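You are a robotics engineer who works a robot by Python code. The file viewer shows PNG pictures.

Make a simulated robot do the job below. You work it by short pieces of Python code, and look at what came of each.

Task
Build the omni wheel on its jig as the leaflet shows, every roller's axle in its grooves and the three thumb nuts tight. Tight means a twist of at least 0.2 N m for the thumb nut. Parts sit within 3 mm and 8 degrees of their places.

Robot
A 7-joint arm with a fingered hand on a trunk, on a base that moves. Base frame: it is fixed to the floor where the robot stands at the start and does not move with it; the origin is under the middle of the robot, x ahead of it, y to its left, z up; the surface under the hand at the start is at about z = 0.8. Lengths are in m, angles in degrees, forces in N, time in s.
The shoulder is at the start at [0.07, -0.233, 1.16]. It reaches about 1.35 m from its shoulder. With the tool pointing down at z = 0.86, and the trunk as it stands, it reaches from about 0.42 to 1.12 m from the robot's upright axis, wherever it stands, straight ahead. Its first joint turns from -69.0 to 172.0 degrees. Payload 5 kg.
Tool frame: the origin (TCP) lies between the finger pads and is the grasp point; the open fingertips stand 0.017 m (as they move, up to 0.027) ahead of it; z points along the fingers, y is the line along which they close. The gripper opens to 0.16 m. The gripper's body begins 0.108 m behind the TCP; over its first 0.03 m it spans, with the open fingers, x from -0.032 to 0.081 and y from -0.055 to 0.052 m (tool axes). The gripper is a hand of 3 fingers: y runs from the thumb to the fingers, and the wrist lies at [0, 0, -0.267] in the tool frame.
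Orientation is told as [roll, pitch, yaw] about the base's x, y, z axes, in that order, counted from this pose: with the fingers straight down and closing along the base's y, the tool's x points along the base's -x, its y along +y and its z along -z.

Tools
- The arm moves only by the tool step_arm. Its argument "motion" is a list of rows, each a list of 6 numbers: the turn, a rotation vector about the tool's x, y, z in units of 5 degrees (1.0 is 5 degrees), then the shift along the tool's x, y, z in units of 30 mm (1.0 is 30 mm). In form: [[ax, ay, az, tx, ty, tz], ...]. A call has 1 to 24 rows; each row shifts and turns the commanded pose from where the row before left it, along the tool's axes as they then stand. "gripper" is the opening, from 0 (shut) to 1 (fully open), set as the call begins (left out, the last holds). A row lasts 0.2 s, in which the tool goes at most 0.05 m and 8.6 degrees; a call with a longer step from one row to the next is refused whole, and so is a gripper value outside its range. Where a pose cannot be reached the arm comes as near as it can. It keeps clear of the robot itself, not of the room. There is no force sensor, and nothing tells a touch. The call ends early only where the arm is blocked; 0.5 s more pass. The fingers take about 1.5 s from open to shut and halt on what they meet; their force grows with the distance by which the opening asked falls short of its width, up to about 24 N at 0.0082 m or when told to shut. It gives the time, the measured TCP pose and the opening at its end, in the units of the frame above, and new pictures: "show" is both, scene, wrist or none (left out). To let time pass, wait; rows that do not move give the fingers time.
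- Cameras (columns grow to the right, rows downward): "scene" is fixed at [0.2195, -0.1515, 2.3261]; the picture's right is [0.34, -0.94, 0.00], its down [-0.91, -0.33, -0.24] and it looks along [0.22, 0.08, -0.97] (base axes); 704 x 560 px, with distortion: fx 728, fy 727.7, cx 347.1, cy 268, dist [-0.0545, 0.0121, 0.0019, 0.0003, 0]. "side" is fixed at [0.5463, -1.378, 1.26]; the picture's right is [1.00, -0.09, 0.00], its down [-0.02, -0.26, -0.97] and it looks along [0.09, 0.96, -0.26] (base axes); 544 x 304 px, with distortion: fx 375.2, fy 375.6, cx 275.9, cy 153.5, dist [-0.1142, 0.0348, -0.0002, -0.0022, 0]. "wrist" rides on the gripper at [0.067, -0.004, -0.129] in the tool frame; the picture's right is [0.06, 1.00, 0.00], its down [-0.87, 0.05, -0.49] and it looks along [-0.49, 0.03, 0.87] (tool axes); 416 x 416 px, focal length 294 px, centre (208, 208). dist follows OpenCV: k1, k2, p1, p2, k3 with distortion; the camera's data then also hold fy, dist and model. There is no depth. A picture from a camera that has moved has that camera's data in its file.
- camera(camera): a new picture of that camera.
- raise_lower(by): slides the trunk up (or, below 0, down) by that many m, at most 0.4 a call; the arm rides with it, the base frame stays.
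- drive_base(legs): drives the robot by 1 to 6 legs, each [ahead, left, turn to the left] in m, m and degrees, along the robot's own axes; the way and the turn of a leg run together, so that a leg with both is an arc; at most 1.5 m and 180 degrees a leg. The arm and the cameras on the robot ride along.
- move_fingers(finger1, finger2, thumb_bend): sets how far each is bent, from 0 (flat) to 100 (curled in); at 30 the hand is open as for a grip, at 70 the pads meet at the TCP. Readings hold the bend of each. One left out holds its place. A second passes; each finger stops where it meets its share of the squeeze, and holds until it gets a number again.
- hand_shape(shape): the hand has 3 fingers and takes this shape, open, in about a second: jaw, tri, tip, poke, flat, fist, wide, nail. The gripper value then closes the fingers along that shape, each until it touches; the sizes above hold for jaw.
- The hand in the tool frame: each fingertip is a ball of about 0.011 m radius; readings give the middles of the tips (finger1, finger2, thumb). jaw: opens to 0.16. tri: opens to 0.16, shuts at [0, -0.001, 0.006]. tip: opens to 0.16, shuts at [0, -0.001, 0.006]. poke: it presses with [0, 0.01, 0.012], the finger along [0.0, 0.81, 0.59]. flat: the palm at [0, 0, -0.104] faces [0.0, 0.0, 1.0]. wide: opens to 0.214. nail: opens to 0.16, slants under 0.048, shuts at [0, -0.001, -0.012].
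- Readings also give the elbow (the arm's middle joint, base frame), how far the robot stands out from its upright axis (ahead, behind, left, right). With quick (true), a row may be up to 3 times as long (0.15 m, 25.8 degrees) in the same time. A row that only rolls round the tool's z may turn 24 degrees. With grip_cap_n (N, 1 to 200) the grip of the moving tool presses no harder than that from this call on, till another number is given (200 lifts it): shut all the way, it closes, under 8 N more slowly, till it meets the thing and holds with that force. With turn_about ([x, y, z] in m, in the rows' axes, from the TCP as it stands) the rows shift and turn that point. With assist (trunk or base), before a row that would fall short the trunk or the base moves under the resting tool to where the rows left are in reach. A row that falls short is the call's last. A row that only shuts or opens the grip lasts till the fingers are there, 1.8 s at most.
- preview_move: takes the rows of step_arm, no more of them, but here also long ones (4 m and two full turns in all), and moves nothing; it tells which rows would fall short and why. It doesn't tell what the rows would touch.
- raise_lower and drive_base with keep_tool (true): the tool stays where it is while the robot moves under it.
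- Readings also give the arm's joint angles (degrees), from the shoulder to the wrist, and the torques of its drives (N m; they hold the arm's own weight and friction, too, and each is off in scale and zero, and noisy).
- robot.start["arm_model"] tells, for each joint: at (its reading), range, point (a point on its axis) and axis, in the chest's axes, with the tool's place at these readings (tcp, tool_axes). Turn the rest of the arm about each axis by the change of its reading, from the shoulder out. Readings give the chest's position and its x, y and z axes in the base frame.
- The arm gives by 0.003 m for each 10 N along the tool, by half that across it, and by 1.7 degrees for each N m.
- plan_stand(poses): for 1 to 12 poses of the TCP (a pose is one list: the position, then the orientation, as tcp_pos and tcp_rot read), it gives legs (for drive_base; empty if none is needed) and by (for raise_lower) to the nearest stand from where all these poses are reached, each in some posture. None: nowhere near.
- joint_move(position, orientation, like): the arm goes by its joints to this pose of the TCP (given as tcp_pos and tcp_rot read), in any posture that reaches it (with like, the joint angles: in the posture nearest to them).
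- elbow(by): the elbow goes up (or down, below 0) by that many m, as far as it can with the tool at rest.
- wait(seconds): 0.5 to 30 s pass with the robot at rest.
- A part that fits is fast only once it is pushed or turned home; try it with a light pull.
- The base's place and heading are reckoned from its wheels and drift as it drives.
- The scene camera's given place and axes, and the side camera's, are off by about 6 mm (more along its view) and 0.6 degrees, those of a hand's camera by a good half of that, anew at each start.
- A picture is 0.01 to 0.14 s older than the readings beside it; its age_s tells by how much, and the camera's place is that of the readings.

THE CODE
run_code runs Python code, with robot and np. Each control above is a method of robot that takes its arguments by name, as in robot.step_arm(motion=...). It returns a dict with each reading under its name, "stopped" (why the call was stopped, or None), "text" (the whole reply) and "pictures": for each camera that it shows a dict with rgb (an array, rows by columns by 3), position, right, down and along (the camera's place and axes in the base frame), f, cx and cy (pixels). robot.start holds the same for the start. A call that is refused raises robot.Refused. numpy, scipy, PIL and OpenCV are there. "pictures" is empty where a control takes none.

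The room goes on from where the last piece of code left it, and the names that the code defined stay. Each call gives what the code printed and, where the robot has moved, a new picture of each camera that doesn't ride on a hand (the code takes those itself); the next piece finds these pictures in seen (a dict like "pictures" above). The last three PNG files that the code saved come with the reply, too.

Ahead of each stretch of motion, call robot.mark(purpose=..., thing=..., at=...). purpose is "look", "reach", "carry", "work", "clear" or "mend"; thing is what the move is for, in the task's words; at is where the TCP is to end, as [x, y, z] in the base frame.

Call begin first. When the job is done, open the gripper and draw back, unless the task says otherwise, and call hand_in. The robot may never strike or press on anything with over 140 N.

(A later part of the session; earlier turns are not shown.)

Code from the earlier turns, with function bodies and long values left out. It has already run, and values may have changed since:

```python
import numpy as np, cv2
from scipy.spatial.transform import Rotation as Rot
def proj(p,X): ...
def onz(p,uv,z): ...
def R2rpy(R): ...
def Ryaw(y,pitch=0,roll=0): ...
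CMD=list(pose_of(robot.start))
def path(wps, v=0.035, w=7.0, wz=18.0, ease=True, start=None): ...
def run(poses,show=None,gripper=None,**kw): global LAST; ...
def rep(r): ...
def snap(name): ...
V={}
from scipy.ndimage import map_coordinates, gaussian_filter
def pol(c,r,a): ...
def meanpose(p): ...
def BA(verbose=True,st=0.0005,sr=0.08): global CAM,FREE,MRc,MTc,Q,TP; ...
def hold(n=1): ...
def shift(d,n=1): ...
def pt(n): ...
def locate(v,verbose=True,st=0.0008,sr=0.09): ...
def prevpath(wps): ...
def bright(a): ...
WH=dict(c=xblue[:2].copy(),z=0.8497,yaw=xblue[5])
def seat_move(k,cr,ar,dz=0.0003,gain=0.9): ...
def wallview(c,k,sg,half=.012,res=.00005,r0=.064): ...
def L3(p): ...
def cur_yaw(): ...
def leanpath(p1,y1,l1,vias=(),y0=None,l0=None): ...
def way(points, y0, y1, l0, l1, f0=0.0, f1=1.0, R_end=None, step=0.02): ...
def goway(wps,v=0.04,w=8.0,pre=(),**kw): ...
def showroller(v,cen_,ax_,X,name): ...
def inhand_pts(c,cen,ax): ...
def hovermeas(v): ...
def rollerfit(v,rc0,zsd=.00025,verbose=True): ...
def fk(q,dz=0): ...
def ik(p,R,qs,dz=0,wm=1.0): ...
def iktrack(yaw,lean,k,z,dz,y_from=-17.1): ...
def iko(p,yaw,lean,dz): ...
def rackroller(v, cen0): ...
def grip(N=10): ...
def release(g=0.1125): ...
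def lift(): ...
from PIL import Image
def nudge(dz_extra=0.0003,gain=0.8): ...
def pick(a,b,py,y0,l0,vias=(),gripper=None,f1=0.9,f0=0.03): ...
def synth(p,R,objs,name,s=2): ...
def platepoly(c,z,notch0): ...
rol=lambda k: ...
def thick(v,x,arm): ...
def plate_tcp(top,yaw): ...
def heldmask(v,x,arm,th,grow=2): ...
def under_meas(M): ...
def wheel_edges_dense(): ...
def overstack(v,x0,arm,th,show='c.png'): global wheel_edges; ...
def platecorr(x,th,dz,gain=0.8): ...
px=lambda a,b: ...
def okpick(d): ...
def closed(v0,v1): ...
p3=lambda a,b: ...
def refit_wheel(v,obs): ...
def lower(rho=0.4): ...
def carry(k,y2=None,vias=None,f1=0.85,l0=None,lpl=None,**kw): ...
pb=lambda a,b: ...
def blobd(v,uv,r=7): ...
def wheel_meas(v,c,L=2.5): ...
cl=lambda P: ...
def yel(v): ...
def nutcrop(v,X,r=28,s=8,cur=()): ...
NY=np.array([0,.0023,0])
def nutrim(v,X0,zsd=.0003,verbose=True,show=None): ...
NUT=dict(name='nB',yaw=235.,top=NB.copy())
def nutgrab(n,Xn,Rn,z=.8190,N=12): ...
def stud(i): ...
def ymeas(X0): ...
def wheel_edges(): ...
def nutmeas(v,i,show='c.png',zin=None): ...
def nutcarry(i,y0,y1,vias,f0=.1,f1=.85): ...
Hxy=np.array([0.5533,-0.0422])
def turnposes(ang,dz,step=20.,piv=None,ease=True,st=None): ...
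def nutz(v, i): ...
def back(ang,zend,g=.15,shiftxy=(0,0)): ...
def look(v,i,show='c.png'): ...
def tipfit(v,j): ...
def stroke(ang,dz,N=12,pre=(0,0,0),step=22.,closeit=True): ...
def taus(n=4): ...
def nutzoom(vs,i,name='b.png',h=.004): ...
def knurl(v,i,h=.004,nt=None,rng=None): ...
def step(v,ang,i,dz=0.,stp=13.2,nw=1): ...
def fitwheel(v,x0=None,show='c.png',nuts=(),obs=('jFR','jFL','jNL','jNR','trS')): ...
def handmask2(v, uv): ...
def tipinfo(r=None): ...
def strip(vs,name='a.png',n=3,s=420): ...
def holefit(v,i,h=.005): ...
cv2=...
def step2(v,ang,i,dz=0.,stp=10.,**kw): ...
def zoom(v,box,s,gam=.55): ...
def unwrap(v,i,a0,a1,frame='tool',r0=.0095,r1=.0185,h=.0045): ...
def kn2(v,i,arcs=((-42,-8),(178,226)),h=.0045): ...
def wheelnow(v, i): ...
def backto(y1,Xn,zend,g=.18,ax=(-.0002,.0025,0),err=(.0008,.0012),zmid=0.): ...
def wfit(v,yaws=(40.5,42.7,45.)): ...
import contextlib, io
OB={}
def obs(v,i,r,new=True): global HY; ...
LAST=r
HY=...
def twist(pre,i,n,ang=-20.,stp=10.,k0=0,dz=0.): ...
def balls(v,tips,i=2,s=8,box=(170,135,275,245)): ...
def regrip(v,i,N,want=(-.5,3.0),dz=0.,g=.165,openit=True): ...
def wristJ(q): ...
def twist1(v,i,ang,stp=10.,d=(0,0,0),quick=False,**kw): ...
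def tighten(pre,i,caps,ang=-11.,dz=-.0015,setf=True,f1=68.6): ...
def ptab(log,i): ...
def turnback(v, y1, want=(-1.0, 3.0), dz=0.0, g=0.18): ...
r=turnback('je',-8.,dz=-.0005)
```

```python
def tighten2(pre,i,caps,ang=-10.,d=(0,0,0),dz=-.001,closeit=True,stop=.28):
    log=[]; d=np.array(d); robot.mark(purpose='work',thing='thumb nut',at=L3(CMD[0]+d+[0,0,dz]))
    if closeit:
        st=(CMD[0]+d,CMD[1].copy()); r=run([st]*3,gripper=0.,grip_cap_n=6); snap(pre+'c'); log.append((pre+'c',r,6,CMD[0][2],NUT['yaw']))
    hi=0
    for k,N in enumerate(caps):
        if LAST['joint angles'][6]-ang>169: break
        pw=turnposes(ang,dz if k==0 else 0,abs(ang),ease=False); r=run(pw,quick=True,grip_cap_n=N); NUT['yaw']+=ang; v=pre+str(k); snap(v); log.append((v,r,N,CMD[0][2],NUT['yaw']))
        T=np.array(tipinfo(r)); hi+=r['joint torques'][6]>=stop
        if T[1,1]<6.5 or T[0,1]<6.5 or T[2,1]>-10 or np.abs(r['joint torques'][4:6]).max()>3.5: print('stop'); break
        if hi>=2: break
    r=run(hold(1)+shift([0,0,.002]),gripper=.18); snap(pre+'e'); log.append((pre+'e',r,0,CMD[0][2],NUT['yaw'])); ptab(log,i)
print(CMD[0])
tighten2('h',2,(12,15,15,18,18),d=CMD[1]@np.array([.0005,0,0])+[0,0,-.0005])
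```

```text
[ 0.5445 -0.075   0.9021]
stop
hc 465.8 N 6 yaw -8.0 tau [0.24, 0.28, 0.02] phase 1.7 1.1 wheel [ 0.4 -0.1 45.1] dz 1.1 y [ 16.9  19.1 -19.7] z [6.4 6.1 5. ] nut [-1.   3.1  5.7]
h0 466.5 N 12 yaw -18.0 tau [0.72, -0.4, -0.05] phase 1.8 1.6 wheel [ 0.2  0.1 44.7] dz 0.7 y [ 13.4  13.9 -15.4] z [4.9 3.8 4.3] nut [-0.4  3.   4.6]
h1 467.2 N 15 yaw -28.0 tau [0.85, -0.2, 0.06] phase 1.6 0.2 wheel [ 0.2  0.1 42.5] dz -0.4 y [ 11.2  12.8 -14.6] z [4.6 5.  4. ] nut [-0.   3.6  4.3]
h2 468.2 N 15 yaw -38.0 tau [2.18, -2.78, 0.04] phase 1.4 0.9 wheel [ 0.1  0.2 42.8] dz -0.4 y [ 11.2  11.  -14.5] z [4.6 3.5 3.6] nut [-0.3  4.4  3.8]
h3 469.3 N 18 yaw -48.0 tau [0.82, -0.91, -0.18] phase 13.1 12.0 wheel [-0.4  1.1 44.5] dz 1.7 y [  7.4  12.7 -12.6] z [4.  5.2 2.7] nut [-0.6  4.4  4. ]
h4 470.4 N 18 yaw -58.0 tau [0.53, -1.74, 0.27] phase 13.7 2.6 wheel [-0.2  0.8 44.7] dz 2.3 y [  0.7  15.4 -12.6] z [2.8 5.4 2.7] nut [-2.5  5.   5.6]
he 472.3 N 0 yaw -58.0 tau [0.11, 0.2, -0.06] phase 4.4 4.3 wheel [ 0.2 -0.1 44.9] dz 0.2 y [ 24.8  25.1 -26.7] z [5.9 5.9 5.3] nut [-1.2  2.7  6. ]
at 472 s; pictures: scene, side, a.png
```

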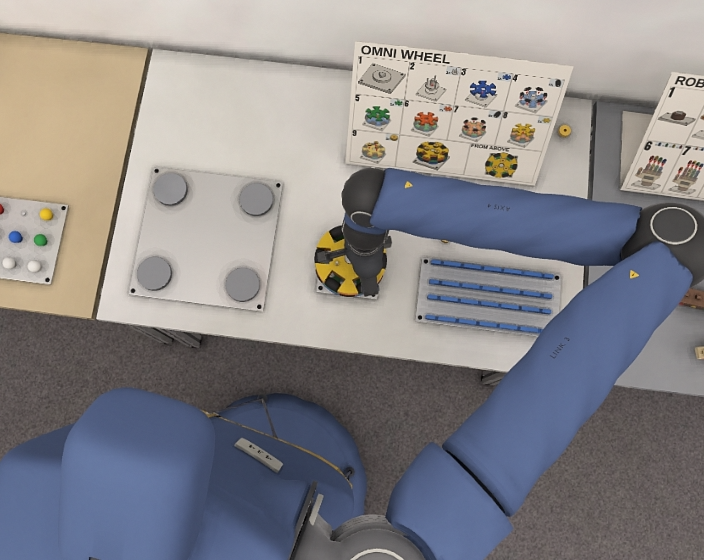

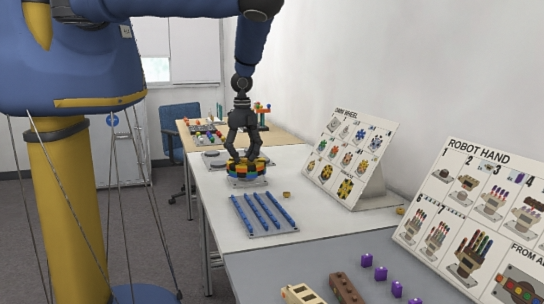

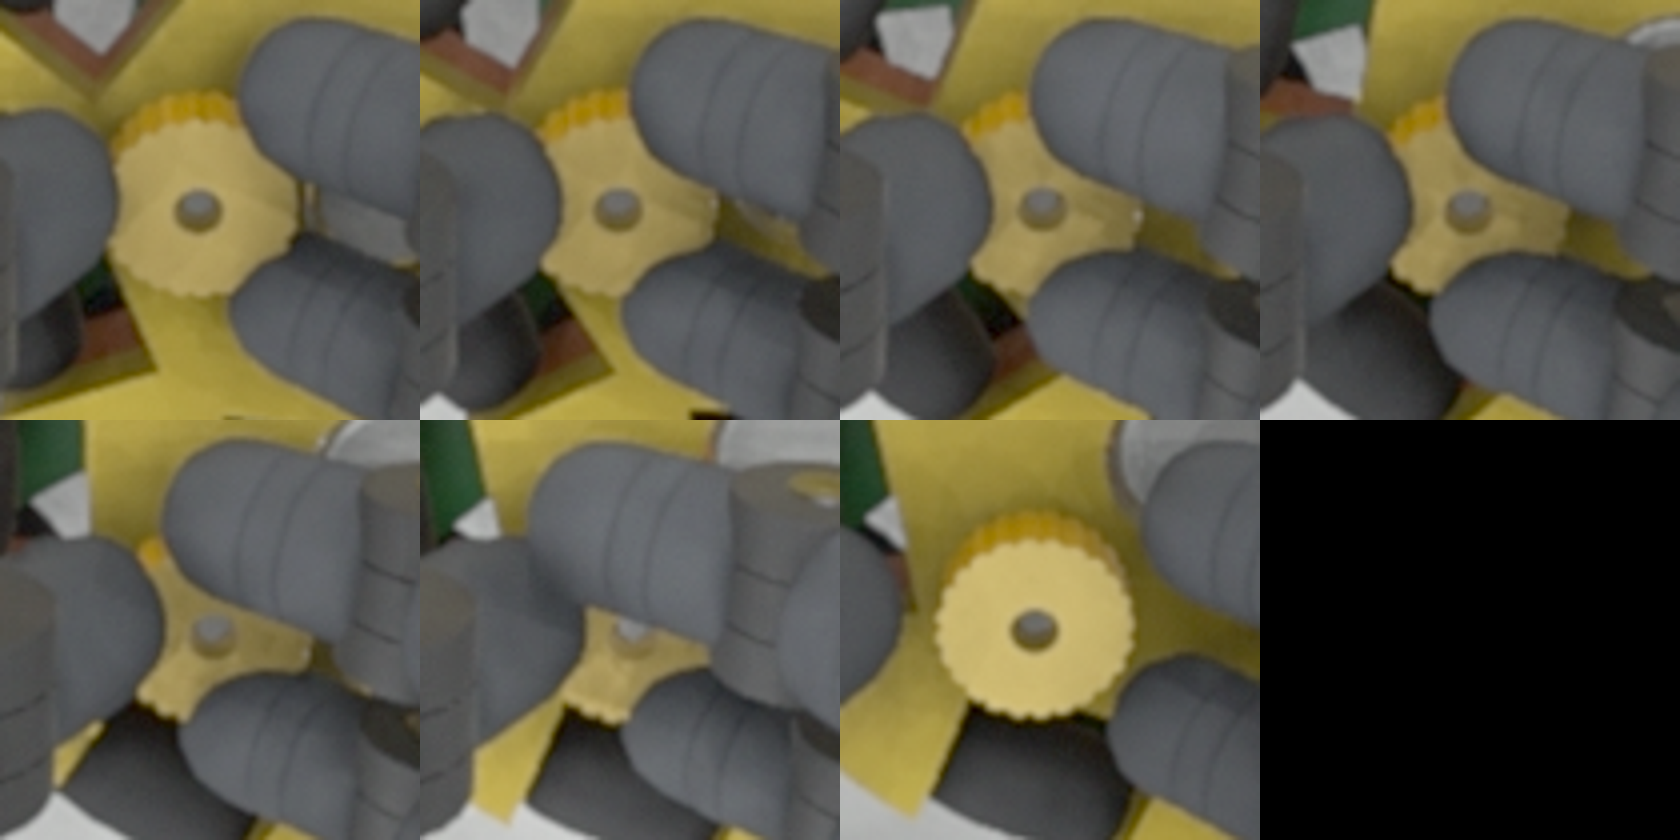

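```python
for v in OB:
    if v in('s0',): continue
    t,R=meanpose(V[v]); pc,Rc=V[v]['cmd']; lag=Rot.from_matrix(R@Rc.T).as_rotvec(degrees=True); o=OB[v]
    J,A=wristJ(V[v]['joint angles']); F=np.linalg.solve(J[:,:2],np.array(o['tau'][4:6])-[.1,.12]); Fw=Rc@np.r_[F,0]
    print(v.ljust(3),'yaw',round(R2rpy(Rc)[2]),'lag',lag[2].round(2),'read',round((V[v]['tcp_rot'][2]-R2rpy(Rc)[2]+180)%360-180,2),'tau7',o['tau'][6],'ph',round(o['ph'],1),'F world',Fw[:2].round(1),'err',((t-pc)*1000).round(1),'age',V[v]['age_s'])
```

```text
s2  yaw -105 lag -0.27 read -0.28 tau7 0.02 ph 13.5 F world [-1.9 -0.2] err [ 0.2  2.2 -0.2] age 0.117
s3  yaw -105 lag -0.25 read -0.28 tau7 0.01 ph 13.7 F world [-0.1  0.1] err [-0.1  1.9  1.4] age 0.106
s4  yaw -105 lag -0.22 read -0.28 tau7 0.05 ph 13.0 F world [-1.1  1.1] err [-0.6 -0.4  3.2] age 0.119
s5  yaw -105 lag -0.28 read -0.28 tau7 0.04 ph 13.3 F world [0.1 0.8] err [-0.5  1.2  1.7] age 0.131
s6  yaw -105 lag -0.31 read -0.28 tau7 -0.03 ph 13.8 F world [-0.3  0.9] err [0.  0.8 2.9] age 0.122
s7  yaw -105 lag -0.27 read -0.28 tau7 -0.08 ph 11.4 F world [0.8 1.7] err [-0.7  0.7  2.7] age 0.108
q0  yaw -105 lag -0.15 read -0.18 tau7 -0.13 ph 6.4 F world [3.3 2.9] err [-2.3  0.5  3.1] age 0.123
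q1  yaw -105 lag -0.3 read -0.38 tau7 0.1 ph 6.1 F world [9.1 4.4] err [-2.3  0.7  2.9] age 0.126
p0  yaw -115 lag 0.07 read 0.02 tau7 -0.01 ph 13.3 F world [2.4 1.6] err [-0.9  1.2  3.5] age 0.131
p1  yaw -125 lag -0.04 read 0.02 tau7 0.07 ph 1.5 F world [4.8 1.8] err [-0.6  1.8  2.9] age 0.106
p2  yaw -135 lag -0.18 read -0.18 tau7 -0.05 ph 2.0 F world [3.3 0.6] err [-0.5  1.3  2.6] age 0.123
p3  yaw -145 lag -0.1 read -0.18 tau7 -0.06 ph 13.2 F world [ 3.2 -0.8] err [-0.3  1.9  2.3] age 0.133
o0  yaw -145 lag 0.0 read 0.02 tau7 0.02 ph 7.2 F world [ 1.8 -0.3] err [-0.5  0.9 -0.1] age 0.136
o1  yaw -145 lag -0.05 read -0.08 tau7 0.06 ph 10.0 F world [1.7 0.2] err [-1.   1.8  0.7] age 0.129
m0  yaw -165 lag -0.35 read -0.38 tau7 0.06 ph 4.6 F world [ 2.8 -1.3] err [-1.5  2.4 -0.1] age 0.105
m1  yaw 175 lag 0.18 read 0.12 tau7 0.17 ph 6.8 F world [ 3.8 -2.1] err [-2.   4.2  1.2] age 0.12
m2  yaw 155 lag -0.27 read -0.28 tau7 -0.04 ph 14.4 F world [ 7.2 -3.3] err [-0.8  2.8  0.8] age 0.136
la  yaw 155 lag -0.34 read -0.28 tau7 0.07 ph 15.0 F world [-0.3 -0.6] err [0.3 1.4 0.3] age 0.111
lb  yaw 155 lag -0.25 read -0.28 tau7 -0.1 ph 11.9 F world [-0.6  0.1] err [ 0.4  1.3 -0.9] age 0.132
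l0  yaw 135 lag 0.05 read 0.02 tau7 -0.02 ph 12.5 F world [ 1.4 -0.9] err [0.2 1.8 0. ] age 0.113
l1  yaw 115 lag 0.04 read 0.02 tau7 0.04 ph 13.4 F world [-0.8  0.1] err [0.4 0.7 0.9] age 0.117
l2  yaw 95 lag -0.23 read -0.28 tau7 0.12 ph 12.9 F world [0.6 0. ] err [-0.1  1.2  0.5] age 0.122
l3  yaw 75 lag 0.02 read 0.02 tau7 0.0 ph 10.9 F world [0.  1.2] err [-0.2  1.2  0.6] age 0.111
l4  yaw 55 lag -0.14 read -0.18 tau7 -0.02 ph 11.5 F world [2.6 1.9] err [-1.   0.6  0.3] age 0.115
k0  yaw 48 lag -0.18 read -0.18 tau7 0.19 ph 11.9 F world [3.2 3.1] err [0.3 0.8 0.6] age 0.118
k1  yaw 41 lag 0.08 read 0.02 tau7 0.1 ph 10.8 F world [2.9 2.6] err [-0.3  0.4  1.1] age 0.121
k2  yaw 34 lag -0.14 read -0.18 tau7 0.2 ph 11.1 F world [1.4 1.9] err [0.2 0.4 0.6] age 0.125
j0  yaw 23 lag -0.33 read -0.28 tau7 -0.11 ph 4.8 F world [-1.   2.5] err [ 0.1 -0.8  2.1] age 0.136
j1  yaw 12 lag -0.0 read 0.02 tau7 0.07 ph 12.5 F world [2.4 3. ] err [-0.  -0.3  2.6] age 0.126
j2  yaw 1 lag -0.06 read -0.08 tau7 0.26 ph 8.0 F world [8.7 5.3] err [-1.4 -0.3  2.4] age 0.129
j3  yaw -10 lag 0.21 read 0.32 tau7 0.4 ph 0.6 F world [7.2 5.1] err [-2.2 -0.1  3.2] age 0.117
j4  yaw -21 lag 0.1 read 0.12 tau7 0.3 ph 13.6 F world [6.7 5.6] err [-1.1 -0.4  3.1] age 0.132
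j5  yaw -32 lag 0.19 read 0.32 tau7 0.11 ph 6.6 F world [3.6 2. ] err [-2.3  0.2  3.8] age 0.106
j6  yaw -43 lag 0.04 read 0.12 tau7 -0.13 ph 8.9 F world [8.1 4.2] err [-2.3  0.8  3.9] age 0.121
je  yaw -43 lag -0.14 read -0.18 tau7 0.0 ph 1.4 F world [0.1 0.3] err [-0.8  0.7  0.6] age 0.123
i0  yaw -8 lag -0.06 read -0.08 tau7 0.08 ph 1.5 F world [-0.  -0.1] err [1.  1.  1.1] age 0.112
hc  yaw -8 lag -0.29 read -0.38 tau7 0.02 ph 1.4 F world [-0.6  0.3] err [0.5 1.9 1. ] age 0.135
h0  yaw -18 lag -0.16 read -0.18 tau7 -0.05 ph 1.7 F world [1.8 1.9] err [-0.1  0.6  1. ] age 0.122
h1  yaw -28 lag 0.22 read 0.22 tau7 0.06 ph 1.0 F world [1.  2.2] err [-0.6  0.9  0.6] age 0.126
h2  yaw -38 lag 0.02 read 0.02 tau7 0.04 ph 1.0 F world [10.2  6.6] err [-1.8 -0.   0.3] age 0.131
h3  yaw -48 lag -0.18 read -0.28 tau7 -0.18 ph 13.7 F world [3.6 2.3] err [-0.1  0.3  1.5] age 0.113
h4  yaw -58 lag -0.11 read -0.18 tau7 0.27 ph 13.9 F world [6.7 1.7] err [-2.7  1.4  2.3] age 0.119
he  yaw -58 lag -0.16 read -0.18 tau7 -0.06 ph 4.3 F world [-0.3  0. ] err [-0.3  1.2  0.8] age 0.122
at 472 s; pictures: none, as the robot has not moved
```

```python
r=turnback('he',110.,want=(1.3,2.3),dz=-.0002); obs('g0',2,r); print(CMD[0])
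```

```text
g0 t 474.9 yaw 110.0 tau [0.14, 0.03, -0.01] phase 4.2 (-0.4) dz 0.8 wheel [ 0.2  0.  44.8] 
    bend [63.0, 63.0, 63.0] y [ 24.8  25.1 -26.7] z [5.9 5.9 5.3] nut [1.1 2.3 5.4] off stud [-0.1 -0.5]
[ 0.547  -0.0704  0.9024]
at 475 s; pictures: scene, side
```

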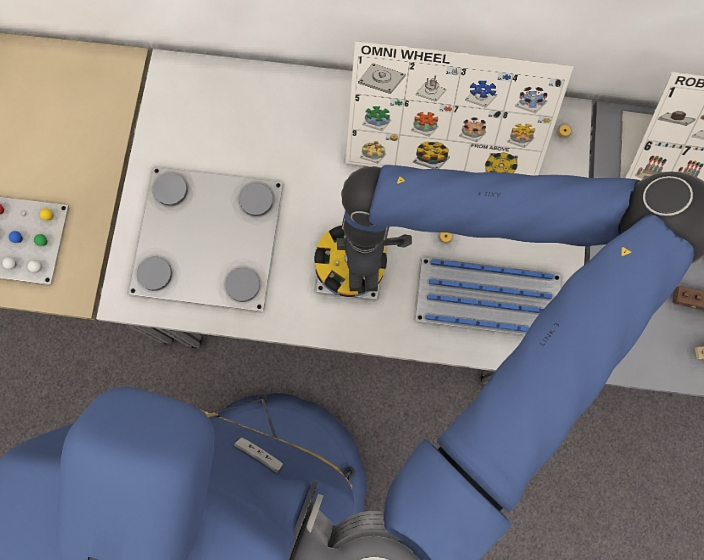

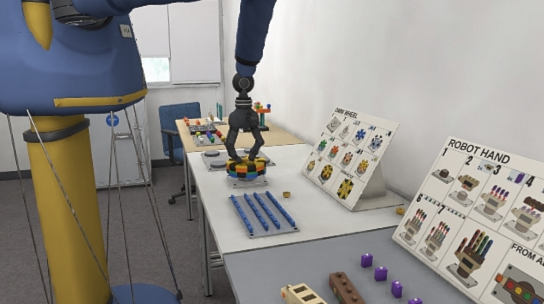

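```python
def tighten3(pre,i,caps,ang=-11.,d=(0,0,-.0015),f1=68.6,stop=.26,ax=(0,.0042,0)):
    log=[]; d=np.array(d); NUT['ax']=np.array(ax); robot.mark(purpose='work',thing='thumb nut',at=L3(CMD[0]+d))
    run(shift(d),grip_cap_n=6)
    r=robot.move_fingers(finger1=f1,finger2=70.5,thumb_bend=70.5); snap(pre+'c'); log.append((pre+'c',r,6,CMD[0][2],NUT['yaw'])); hi=0
    for k,N in enumerate(caps):
        if r['joint angles'][6]-ang>169: break
        pw=turnposes(ang,0,abs(ang),ease=False); r=run(pw,quick=True,grip_cap_n=N); NUT['yaw']+=ang; v=pre+str(k); snap(v); log.append((v,r,N,CMD[0][2],NUT['yaw']))
        T=np.array(tipinfo(r)); hi+=r['joint torques'][6]>=stop
        if T[1,1]<5 or T[0,1]<6.5 or T[2,1]>-9 or np.abs(r['joint torques'][4:6]).max()>4: print('stop'); break
        if hi>=2: break
    r=run(hold(1)+shift([0,0,.002]),gripper=.18); snap(pre+'e'); log.append((pre+'e',r,0,CMD[0][2],NUT['yaw'])); ptab(log,i)
    print('lag',[round((l[1]['tcp_rot'][2]-l[4]+180)%360-180,1) for l in log],[l[1]['shape'] for l in log][-1])
tighten3('g',2,(10,14,14,14,16))
```

```text
gc 476.9 N 6 yaw 110.0 tau [0.85, 0.37, 0.1] phase 6.3 5.1 wheel [ 0.   0.  39.4] dz 1.8 y [ 15.9  20.3 -17.1] z [7.  7.5 6.3] nut [-0.8  4.9  6.2]
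g0 478.0 N 10 yaw 99.0 tau [-0.17, 2.85, 0.39] phase 12.4 12.3 wheel [ 0.5 -0.2 39.3] dz 1.4 y [ 15.9  15.5 -13.6] z [7.  7.3 5.8] nut [0.8 6.  5.9]
g1 479.4 N 14 yaw 88.0 tau [-0.17, 1.63, -0.01] phase 0.9 11.1 wheel [ 0.4 -0.3 40. ] dz 2.4 y [ 15.1   7.5 -13.6] z [7.1 5.9 5.8] nut [2.2 5.5 5.1]
g2 480.5 N 14 yaw 77.0 tau [-0.31, 1.19, -0.14] phase 9.9 3.0 wheel [ 0.3 -0.2 39.3] dz 1.4 y [ 15.1   8.  -12.4] z [7.1 4.9 5.2] nut [1.5 6.2 5.1]
g3 481.6 N 14 yaw 66.0 tau [-0.14, 2.52, 0.27] phase 10.5 11.5 wheel [ 0.8 -0.2 39. ] dz 2.2 y [ 15.6   6.7 -13.8] z [7.3 5.6 4.8] nut [1.3 6.  5.8]
ge 483.5 N 0 yaw 66.0 tau [0.03, 0.17, -0.01] phase 13.6 14.2 wheel [ 0.2  0.  40.3] dz 0.1 y [ 25.   24.9 -26.6] z [6.3 6.1 5.1] nut [0.1 4.5 6.2]
lag [0.0, 0.2, 0.2, 0.3, 0.2, -0.1] tip
at 484 s; pictures: scene, side, a.png
```

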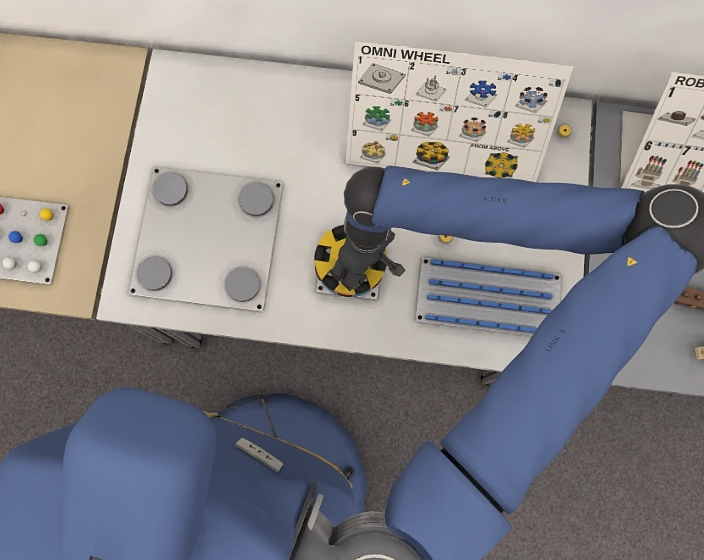

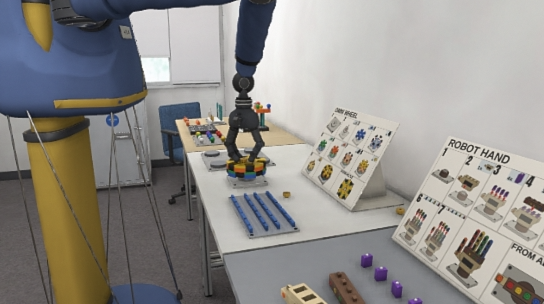

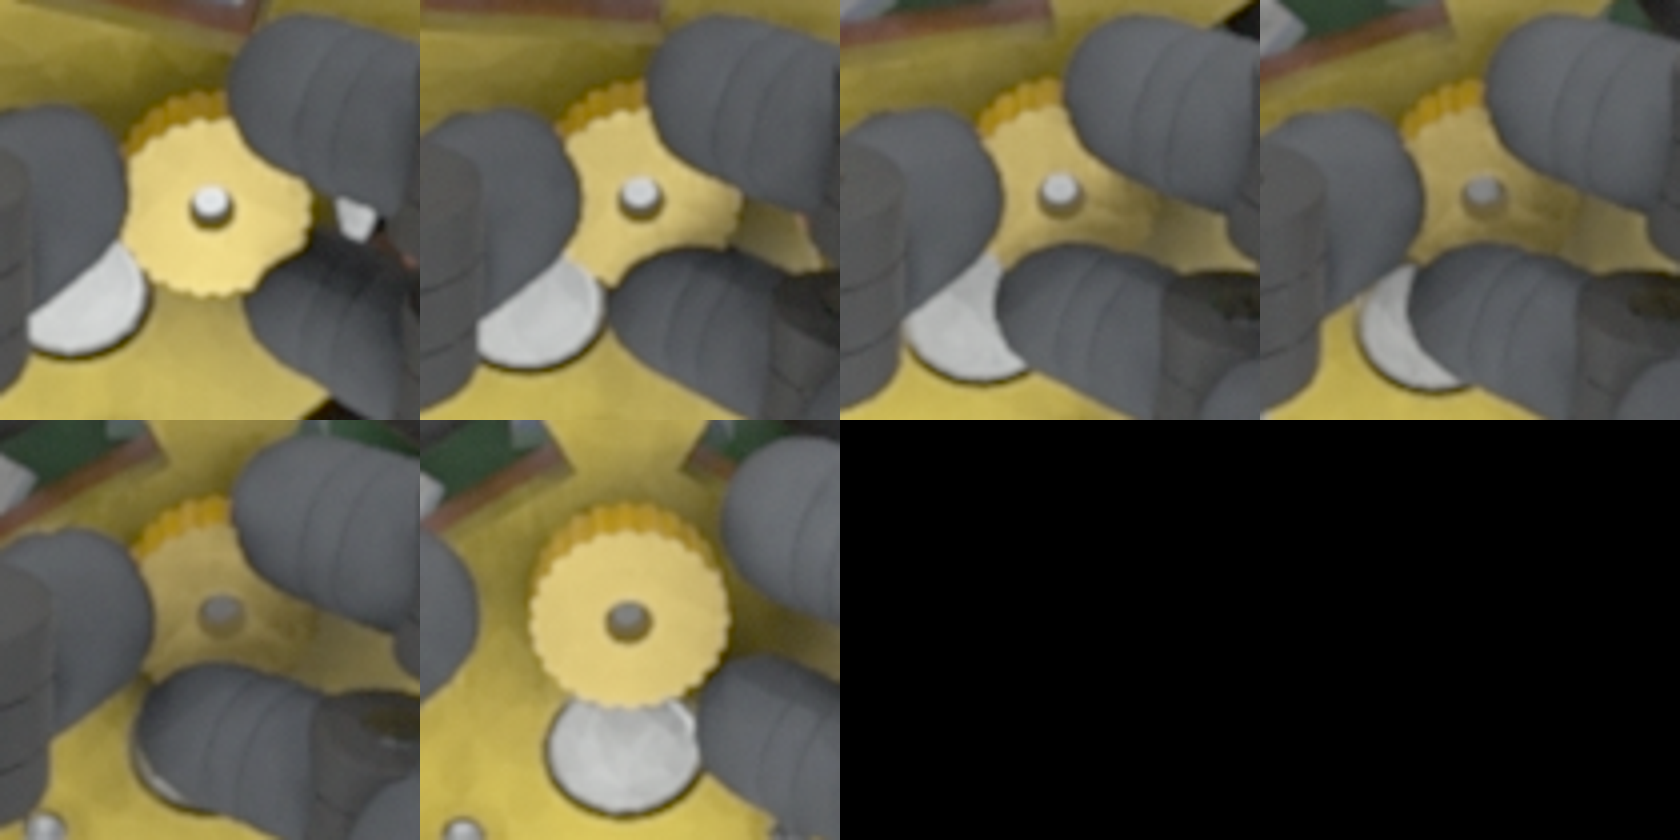

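```python
def depthprof(v,i):
    u,rr,s=holefit(v,i); a=V[v]['rgb'].astype(float); ys=np.arange(-8,8.01,.1); P=np.zeros((len(ys),3))
    for dx in (-1,-.5,0,.5,1): P+=np.stack([map_coordinates(a[:,:,k],[u[1]+ys,u[0]+dx+0*ys+.06*ys*0],order=3) for k in range(3)],1)/5
    b=P[:,2]; top=b[(ys>-4)&(ys<-1)].max(); lo=b[(ys>2)&(ys<4.5)].min(); j=np.where((ys>-2.5)&(b<(top+lo)/2))[0][0]
    return ys[j],top,lo,u
ims=[]; vs=['nBl','nBn','nBp','nBs','nBt','s0','t0','t3','je','he','i0','z2','o0','la','g0','ge']
keep=HY
for v in vs:
    HY=14.5 if v.startswith('nB') else (OB[v]['x'][5]-30 if v in OB else 10.2)
    y,top,lo,u=depthprof(v,2); print(v,round(R2rpy(TP[v][1])[2]),'edge',round(y,2),round(top),round(lo))
    M=np.array([[14,0,105-14*u[0]],[0,14,105-14*u[1]]]); im=cv2.warpAffine(V[v]['rgb'],M,(210,210),flags=cv2.INTER_CUBIC); im=np.clip(im*(230/im[10,10].max()),0,255).astype(np.uint8); cv2.putText(im,v,(2,14),0,.5,(255,0,0),1); im[105,::3]=(255,0,0); ims.append(im)
HY=keep
Image.fromarray(np.vstack([np.hstack(ims[j:j+8]) for j in (0,8)])).save('a.png')
```

```text
nBl -103 edge 0.2 36 7
nBn -103 edge -0.3 52 4
nBp -103 edge 0.3 75 4
nBs -103 edge 1.0 71 9
nBt -103 edge 0.6 80 7
s0 -105 edge 0.2 62 5
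t0 -62 edge 0.9 85 9
t3 -62 edge 0.9 82 8
je -43 edge 0.8 49 8
he -58 edge 0.6 57 7
i0 -8 edge 0.7 62 13
z2 83 edge 1.1 114 10
o0 -145 edge 1.1 157 7
la 155 edge 1.6 203 3
g0 99 edge 1.6 181 6
ge 66 edge 0.9 79 12
at 484 s; pictures: a.png
```

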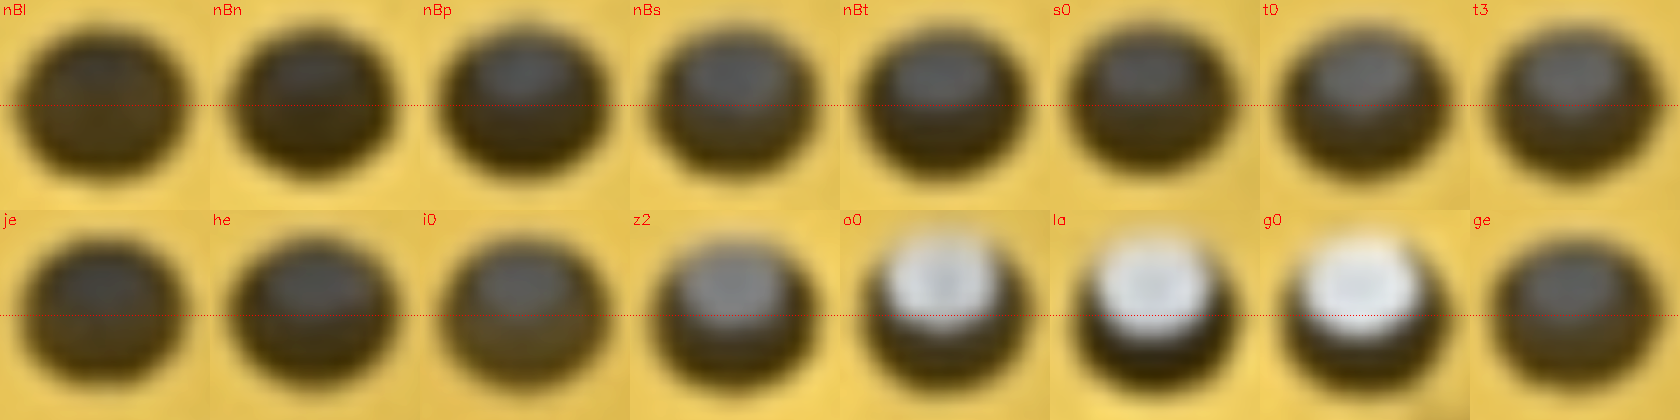

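```python
print(NY,pt('nutA'))
Xa=np.array([.684,-.213,.8145]); Rn=Ryaw(235); hov=np.r_[Xa[:2],.8425]-Rn@NY
p0=CMD[0].copy(); pre=[(p0+[0,0,d],CMD[1].copy()) for d in (.005,.016)]
w=way([p0+[0,0,.034],[.625,-.150,.937],hov+[-.008,.008,.035],hov+[0,0,.006]],NUT['yaw'],235,0,0,.1,.88); w=[a for j,a in enumerate(w) if not(j<10 and a[0][2]<p0[2]+.018)]
pw=pre+path(w,v=0.038,w=8.,start=pre[-1])+[(hov,Rn)]
print(len(pw),prevpath(pw[:24]))
```

```text
[0.     0.0023 0.    ] [ 0.6839 -0.213   0.814 ]
27 every row is in reach
at 484 s; pictures: scene, side
```

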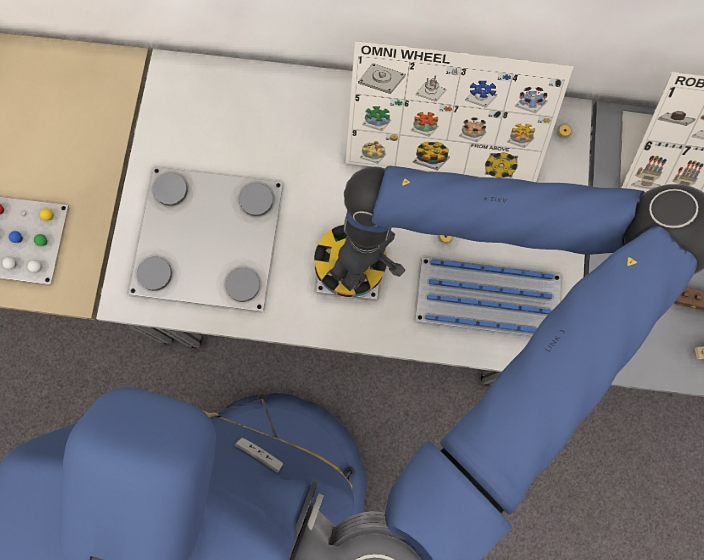

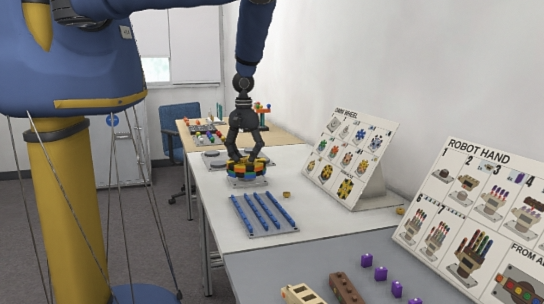

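```python
robot.mark(purpose='reach',thing='thumb nut',at=L3([hov[0],hov[1],.819]))
r=run(pw,gripper=.225); rep(r); NUT.update(name='nA',yaw=235.)
snap('nAa'); locate('nAa',True); Xn=nutrim('nAa',Xa,show='c.png'); NUT['top']=Xn
Image.fromarray(bright(V['nAa']['rgb'])).resize((832,832),Image.BICUBIC).save('a.png')
```

```text
t 489.7 tcp [0.6832, -0.2105, 0.8438] [0.0, -0.1, -125.1] err mm [1.1 1.2 1.3] w 0.0358 bend [61.0, 61.0, 61.0]
  tips [[0.0154, 0.0279, 0.0065], [-0.0155, 0.0284, 0.0061], [-0.0002, -0.03, 0.0054]]
  q [95.3, 34.3, -128.7, 106.8, -54.7, -5.8, -165.6] tau [34.27, -0.86, 12.21, 3.55, 0.18, -0.07, 0.02]
nAa n 0 maxres 0.0 tcp [ 0.6823 -0.2098  0.8443] [  -0.03   -0.09 -125.14] vs cmd [0.15 1.91 1.8 ]
  nut [ 0.6825 -0.2133  0.8145  0.0126] n 34 hole res [-0.01 -0.1 ]
at 490 s; pictures: scene, side, c.png, a.png
```

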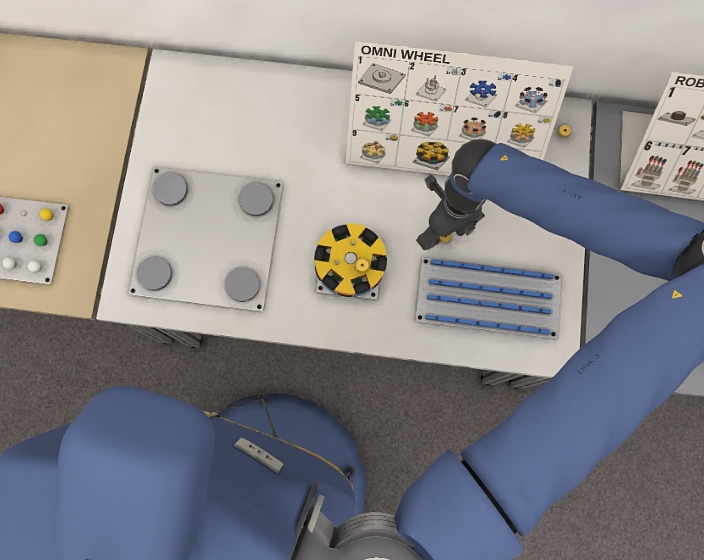

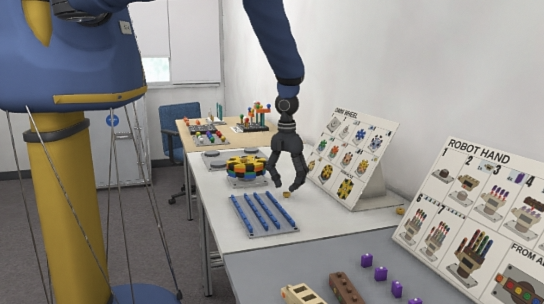

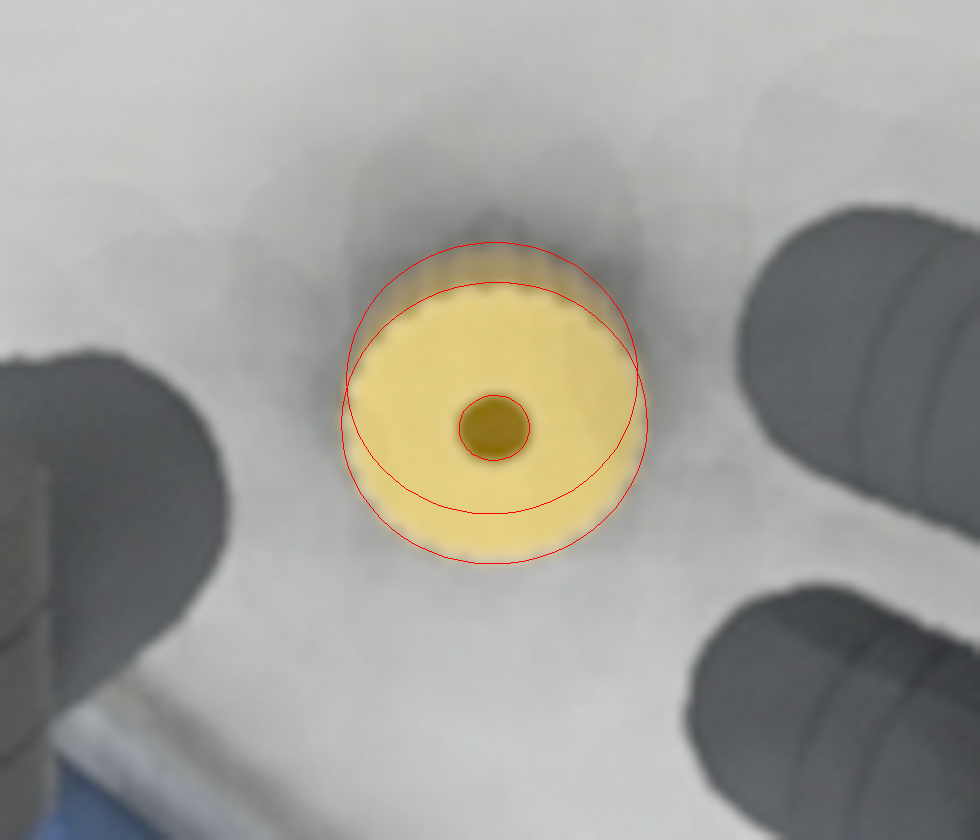

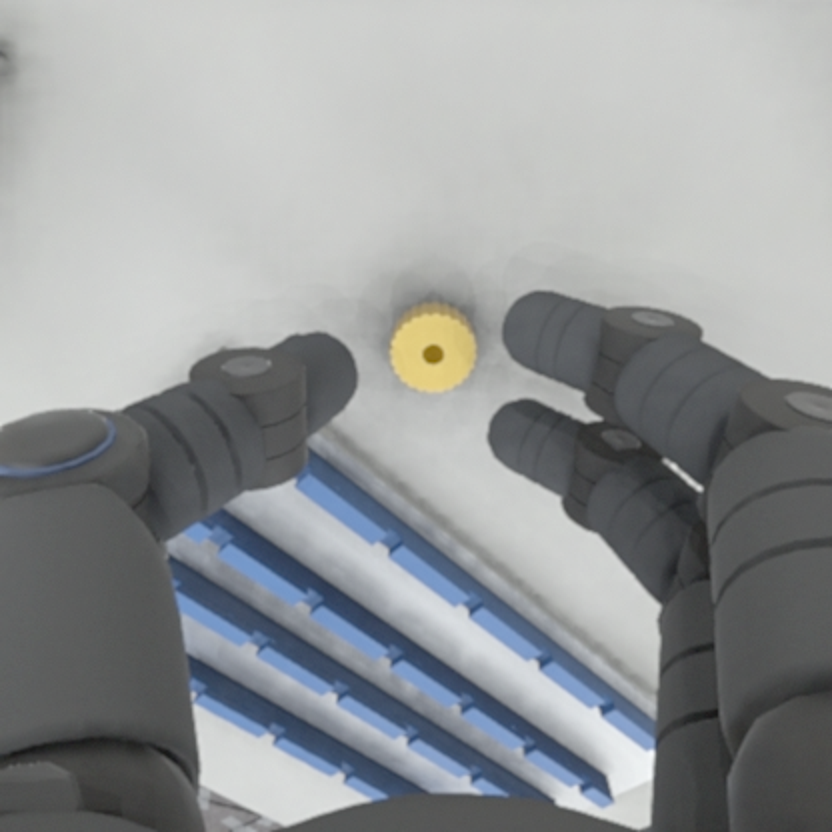

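```python
ok=nutgrab('nA',Xn,Rn,N=6); print(ok)
```

```text
t 491.4 tcp [0.6824, -0.2131, 0.8209] [-0.1, -0.1, -125.2] err mm [1.9 0.  2.3] w 0.0358 bend [61.0, 61.0, 61.0]
  tips [[0.0154, 0.0279, 0.0065], [-0.0155, 0.0284, 0.0061], [-0.0002, -0.03, 0.0054]]
  q [93.4, 34.1, -129.1, 105.4, -53.4, -6.9, -166.7] tau [33.19, -0.36, 11.8, 3.81, 0.14, 0.16, -0.02]
  nut [ 0.6833 -0.2139  0.8145  0.0127] n 18 hole res [ 0.04 -0.07]
  nut top in tool [0.31 2.3  6.49]
False
at 491 s; pictures: scene, side
```

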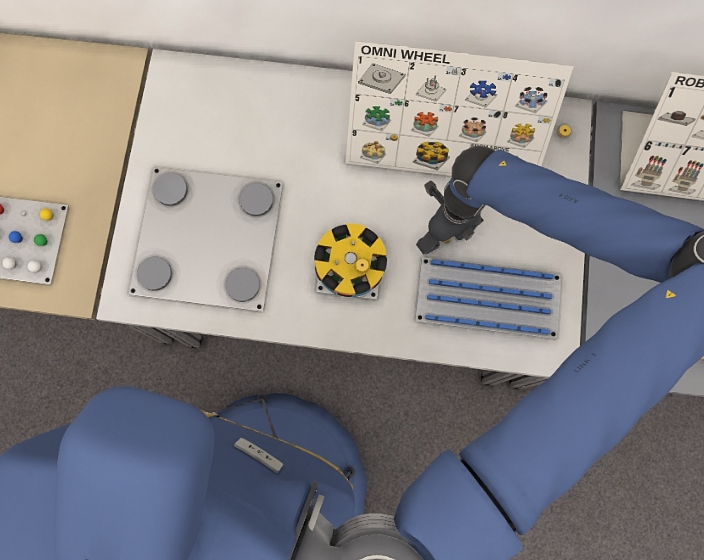

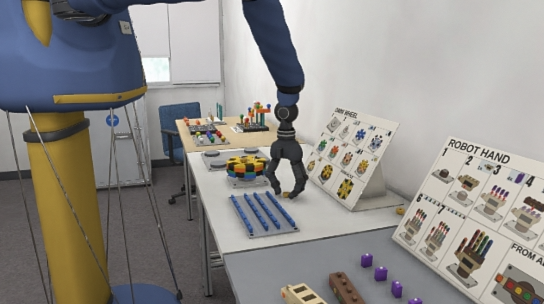

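```python
q=(CMD[0]+[0,0,-.0015],CMD[1].copy())
r=run([q]*4,gripper=0.,grip_cap_n=6); r=run(hold(1)); rep(r); snap('nAc'); locate('nAc',False)
X=nutrim('nAc',Xn,show='c.png'); t,R=TP['nAc']; NUT['in']=R.T@(X-t); print('  nut top in tool',(NUT['in']*1000).round(2))
```

```text
t 493.4 tcp [0.6803, -0.2123, 0.819] [-0.1, -0.1, -125.2] err mm [-0.2  0.8  1.9] w 0.0148 bend [66.0, 67.0, 66.0]
  tips [[0.0143, 0.018, 0.0064], [-0.0147, 0.0166, 0.0063], [0.0003, -0.02, 0.005]]
  q [93.2, 34.1, -129.1, 105.3, -53.3, -6.9, -166.7] tau [32.55, -0.39, 11.1, 3.44, 0.3, -0.06, -0.13]
  nut [ 0.6828 -0.2129  0.8145  0.0129] n 6 hole res [ 0.01 -0.05]
  nut top in tool [0.9  2.62 4.97]
at 493 s; pictures: scene, side, c.png
```

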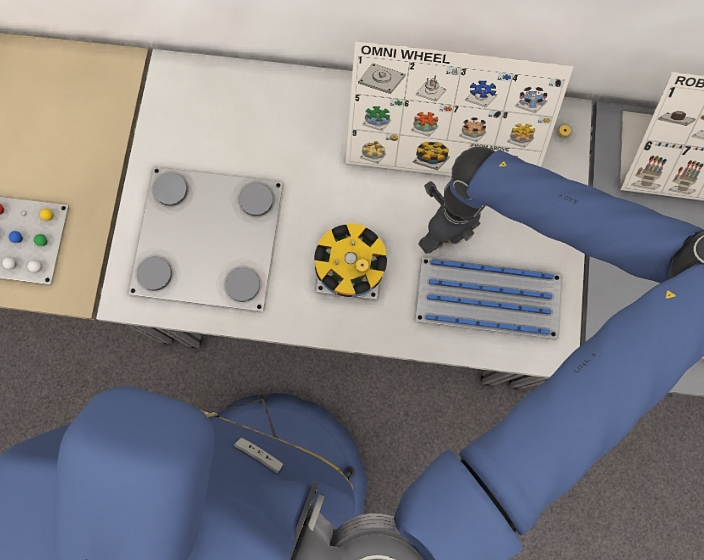

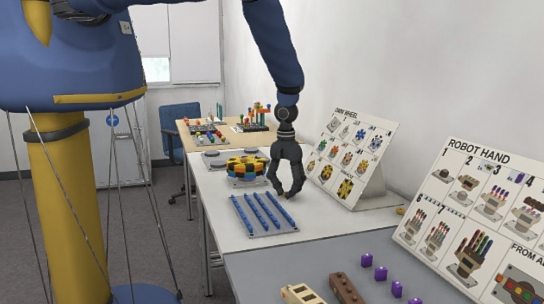

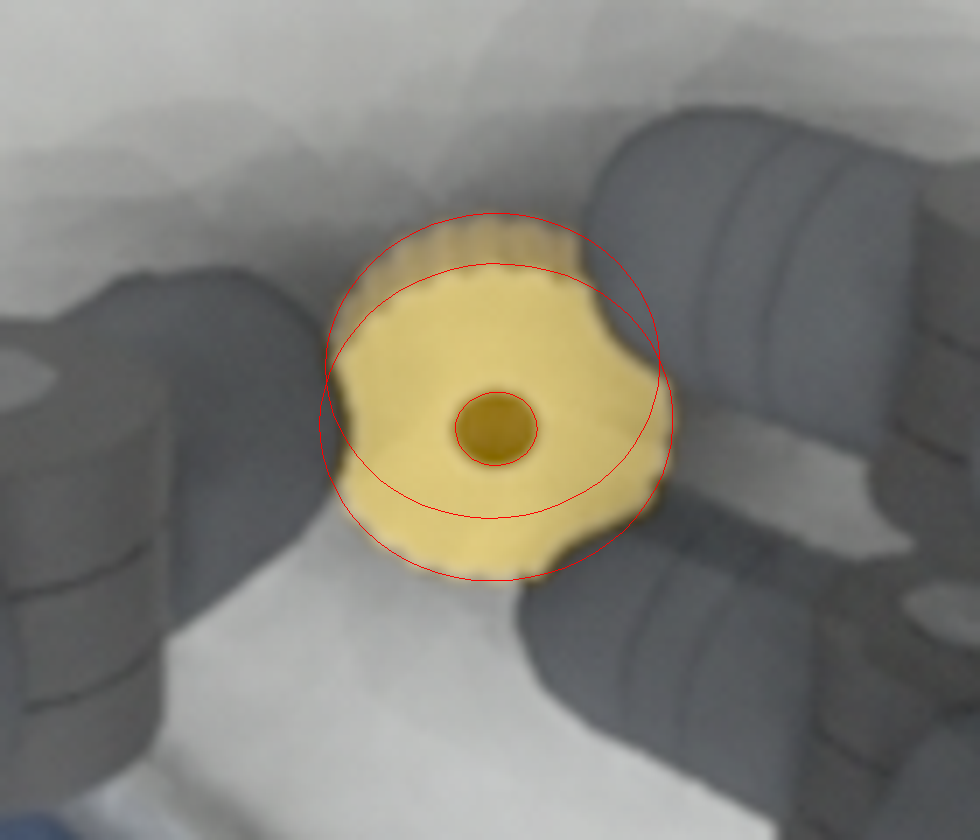

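```python
def studw(x,j,z=.011,off=(0,0)): return Rot.from_euler('zxy',[x[5],x[3],x[4]],degrees=True).apply(pol([0,0,z],.03,120*j-30)+np.r_[off,0])+x[:3]
def studoff(v,j,x):
    c=CAM[v]; a=V[v]['rgb'].astype(float); X=studw(x,j,.0058); u=proj(c,X)[0]; ys,xs=np.mgrid[-14:15,-14:15]
    if not(15<u[0]<400 and 15<u[1]<400): return None
    for it in range(3):
        col=np.stack([map_coordinates(a[:,:,k],[ys+u[1],xs+u[0]],order=1) for k in range(3)],-1); f=col[...,2]/np.maximum(col[...,0],1); ring=(xs**2+ys**2>165)&(xs**2+ys**2<200)
        if (f[ring]>.6).mean()>.02: return None
        f0=np.median(f[ring]); w=np.clip((f-f0)/(1-f0),0,1)*np.clip(col[...,0]/70,0,1)*((xs**2+ys**2)<165); w[w<.15]=0; u=u+[(w*xs).sum()/w.sum(),(w*ys).sum()/w.sum()]
    d=np.ravel(onz(c,np.array([u]),X[2]))-X; vd=(X-c['position']); return Rot.from_euler('z',-x[5],degrees=True).apply(d)[:2]*1000, Rot.from_euler('z',-x[5],degrees=True).apply(vd/-vd[2])[:2]
for j in (0,1):
    L=[]
    for v in OB:
        locate(v,False); o=studoff(v,j,OB[v]['x'])
        if o is not None: L.append(np.r_[o[0],o[1]]); print(j,v,o[0].round(2),o[1].round(2),end=' | ')
    L=np.array(L); A=np.vstack([np.c_[np.ones(len(L)),np.zeros(len(L)),L[:,2]],np.c_[np.zeros(len(L)),np.ones(len(L)),L[:,3]]]); s=np.linalg.lstsq(A,np.r_[L[:,0],L[:,1]],rcond=None)[0]; print('\n stud',j,'offset in the wheel frame, height',s.round(2))
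print(np.array([OB[v]['x'] for v in ('je','i0','he','ge')]))
```

```text
0 s0 [0.64 0.49] [-0.02 -0.3 ] | 0 s2 [0.56 0.45] [-0.02 -0.3 ] | 0 s3 [0.68 0.5 ] [-0.02 -0.31] | 0 s4 [0.66 0.48] [-0.   -0.31] | 0 s5 [0.68 0.41] [ 0.   -0.31] | 0 s6 [0.66 0.46] [ 0.   -0.31] | 0 s7 [0.7  0.45] [ 0.01 -0.31] | 0 q0 [0.69 0.75] [ 0.02 -0.32] | 0 q1 [1.04 0.14] [ 0.   -0.31] | 0 p0 [0.93 0.3 ] [-0.03 -0.25] | 0 p1 [0.97 0.3 ] [-0.08 -0.17] | 0 p2 [1.05 0.25] [-0.1  -0.09] | 0 p3 [0.99 0.07] [-0.11 -0.01] | 0 o0 [0.95 0.09] [-0.11 -0.  ] | 0 o1 [ 0.94 -0.08] [-0.12  0.  ] | 0 m0 [ 0.69 -0.07] [-0.09  0.17] | 0 m1 [0.75 0.2 ] [-0.03  0.27] | 0 m2 [0.71 0.  ] [0.11 0.4 ] | 0 la [ 0.56 -0.34] [0.12 0.41] | 0 lb [ 0.43 -0.15] [0.14 0.41] | 0 l4 [0.59 0.27] [0.79 0.18] | 0 k0 [0.54 0.53] [0.81 0.11] | 0 k1 [0.52 0.55] [0.81 0.06] | 0 k2 [0.43 0.53] [0.82 0.  ] | 0 j0 [0.01 0.27] [ 0.81 -0.08] | 0 ge [0.27 0.18] [0.73 0.27] | 
 stud 0 offset in the wheel frame, height [ 0.77  0.25 -0.56]
1 s0 [0.88 0.35] [-0.19  0.  ] | 1 s2 [0.86 0.39] [-0.19  0.  ] | 1 s3 [0.92 0.36] [-0.19  0.  ] | 1 s4 [0.91 0.39] [-0.18 -0.  ] | 1 s5 [0.93 0.45] [-0.18 -0.  ] | 1 s6 [0.98 0.46] [-0.17 -0.  ] | 1 s7 [0.93 0.4 ] [-0.17 -0.  ] | 1 q0 [0.71 0.53] [-0.16 -0.01] | 1 q1 [ 0.68 -0.12] [-0.17  0.  ] | 1 p0 [ 0.55 -0.18] [-0.21  0.06] | 1 p1 [ 0.44 -0.23] [-0.26  0.14] | 1 p2 [ 0.46 -0.22] [-0.28  0.22] | 1 p3 [ 0.56 -0.35] [-0.29  0.3 ] | 1 o0 [ 0.59 -0.3 ] [-0.29  0.31] | 1 o1 [ 0.72 -0.32] [-0.29  0.31] | 1 l1 [0.58 0.08] [0.26 0.79] | 1 l2 [0.86 0.44] [0.41 0.73] | 1 j4 [0.32 0.61] [ 0.44 -0.08] | 1 j5 [0.45 0.54] [ 0.36 -0.13] | 1 j6 [0.32 0.49] [ 0.27 -0.18] | 1 je [0.35 0.47] [ 0.25 -0.17] | 1 h0 [0.47 0.46] [ 0.45 -0.08] | 1 h1 [0.45 0.47] [ 0.4  -0.11] | 1 h2 [0.45 0.33] [ 0.32 -0.14] | 1 h3 [0.26 0.28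] [ 0.22 -0.16] | 1 h4 [0.39 0.3 ] [ 0.14 -0.17] | 1 he [0.65 0.28] [ 0.12 -0.17] | 1 g0 [0.52 0.52] [0.33 0.75] | 1 gc [0.34 0.05] [0.25 0.78] | 
 stud 1 offset in the wheel frame, height [ 0.62  0.28 -0.38]
[[ 0.5527 -0.0431  0.8821  0.1119  0.0664 45.3336]
 [ 0.5538 -0.0427  0.8824  0.2042 -0.0088 45.2391]
 [ 0.5523 -0.0428  0.8823  0.2472 -0.0631 44.8501]
 [ 0.5529 -0.0422  0.8829  0.2338  0.0008 40.3453]]
at 493 s; pictures: none, as the robot has not moved
```

```python
HOFF=np.array([.00065,.00025,0])
def setwheel(yaw):
    global HY,Hxy
    WH['yaw']=yaw; HY=yaw-30; Hxy=WH['c']+Rot.from_euler('z',yaw,degrees=True).apply(HOFF)[:2]
setwheel(40.3); print(stud(0))
Xn=nutcarry(0,235,255,[[.672,-.196,.885],[.625,-.115,.938]])
```

```text
[ 0.5832 -0.0364  0.8937]
13 every row is in reach
t 496.5 tcp [0.5801, -0.0344, 0.9191] [0.1, 0.3, -105.2] err mm [-0.3  2.2  1.2] w 0.0144 bend [67.0, 67.0, 66.0]
  tips [[0.0153, 0.0168, 0.0062], [-0.0147, 0.0166, 0.0063], [0.0003, -0.02, 0.005]]
  q [99.0, 20.0, -123.5, 119.3, -59.3, -7.1, -159.8] tau [32.81, 0.49, 11.68, 3.76, 0.27, 0.02, -0.06]
nAd edges 75 med px 0.21 tcp [ 0.5818 -0.0343  0.9195] vs cmd [1.35 2.3  1.61] sd [0.11 0.1  0.19] rot [ 0.22 -0.12 -0.34]
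  nut top rel stud tip [ 1.23  2.14 20.83] in tool [0.7  2.53 4.95] tilt [0.06 0.25]
at 496 s; pictures: scene, side, c.png
```

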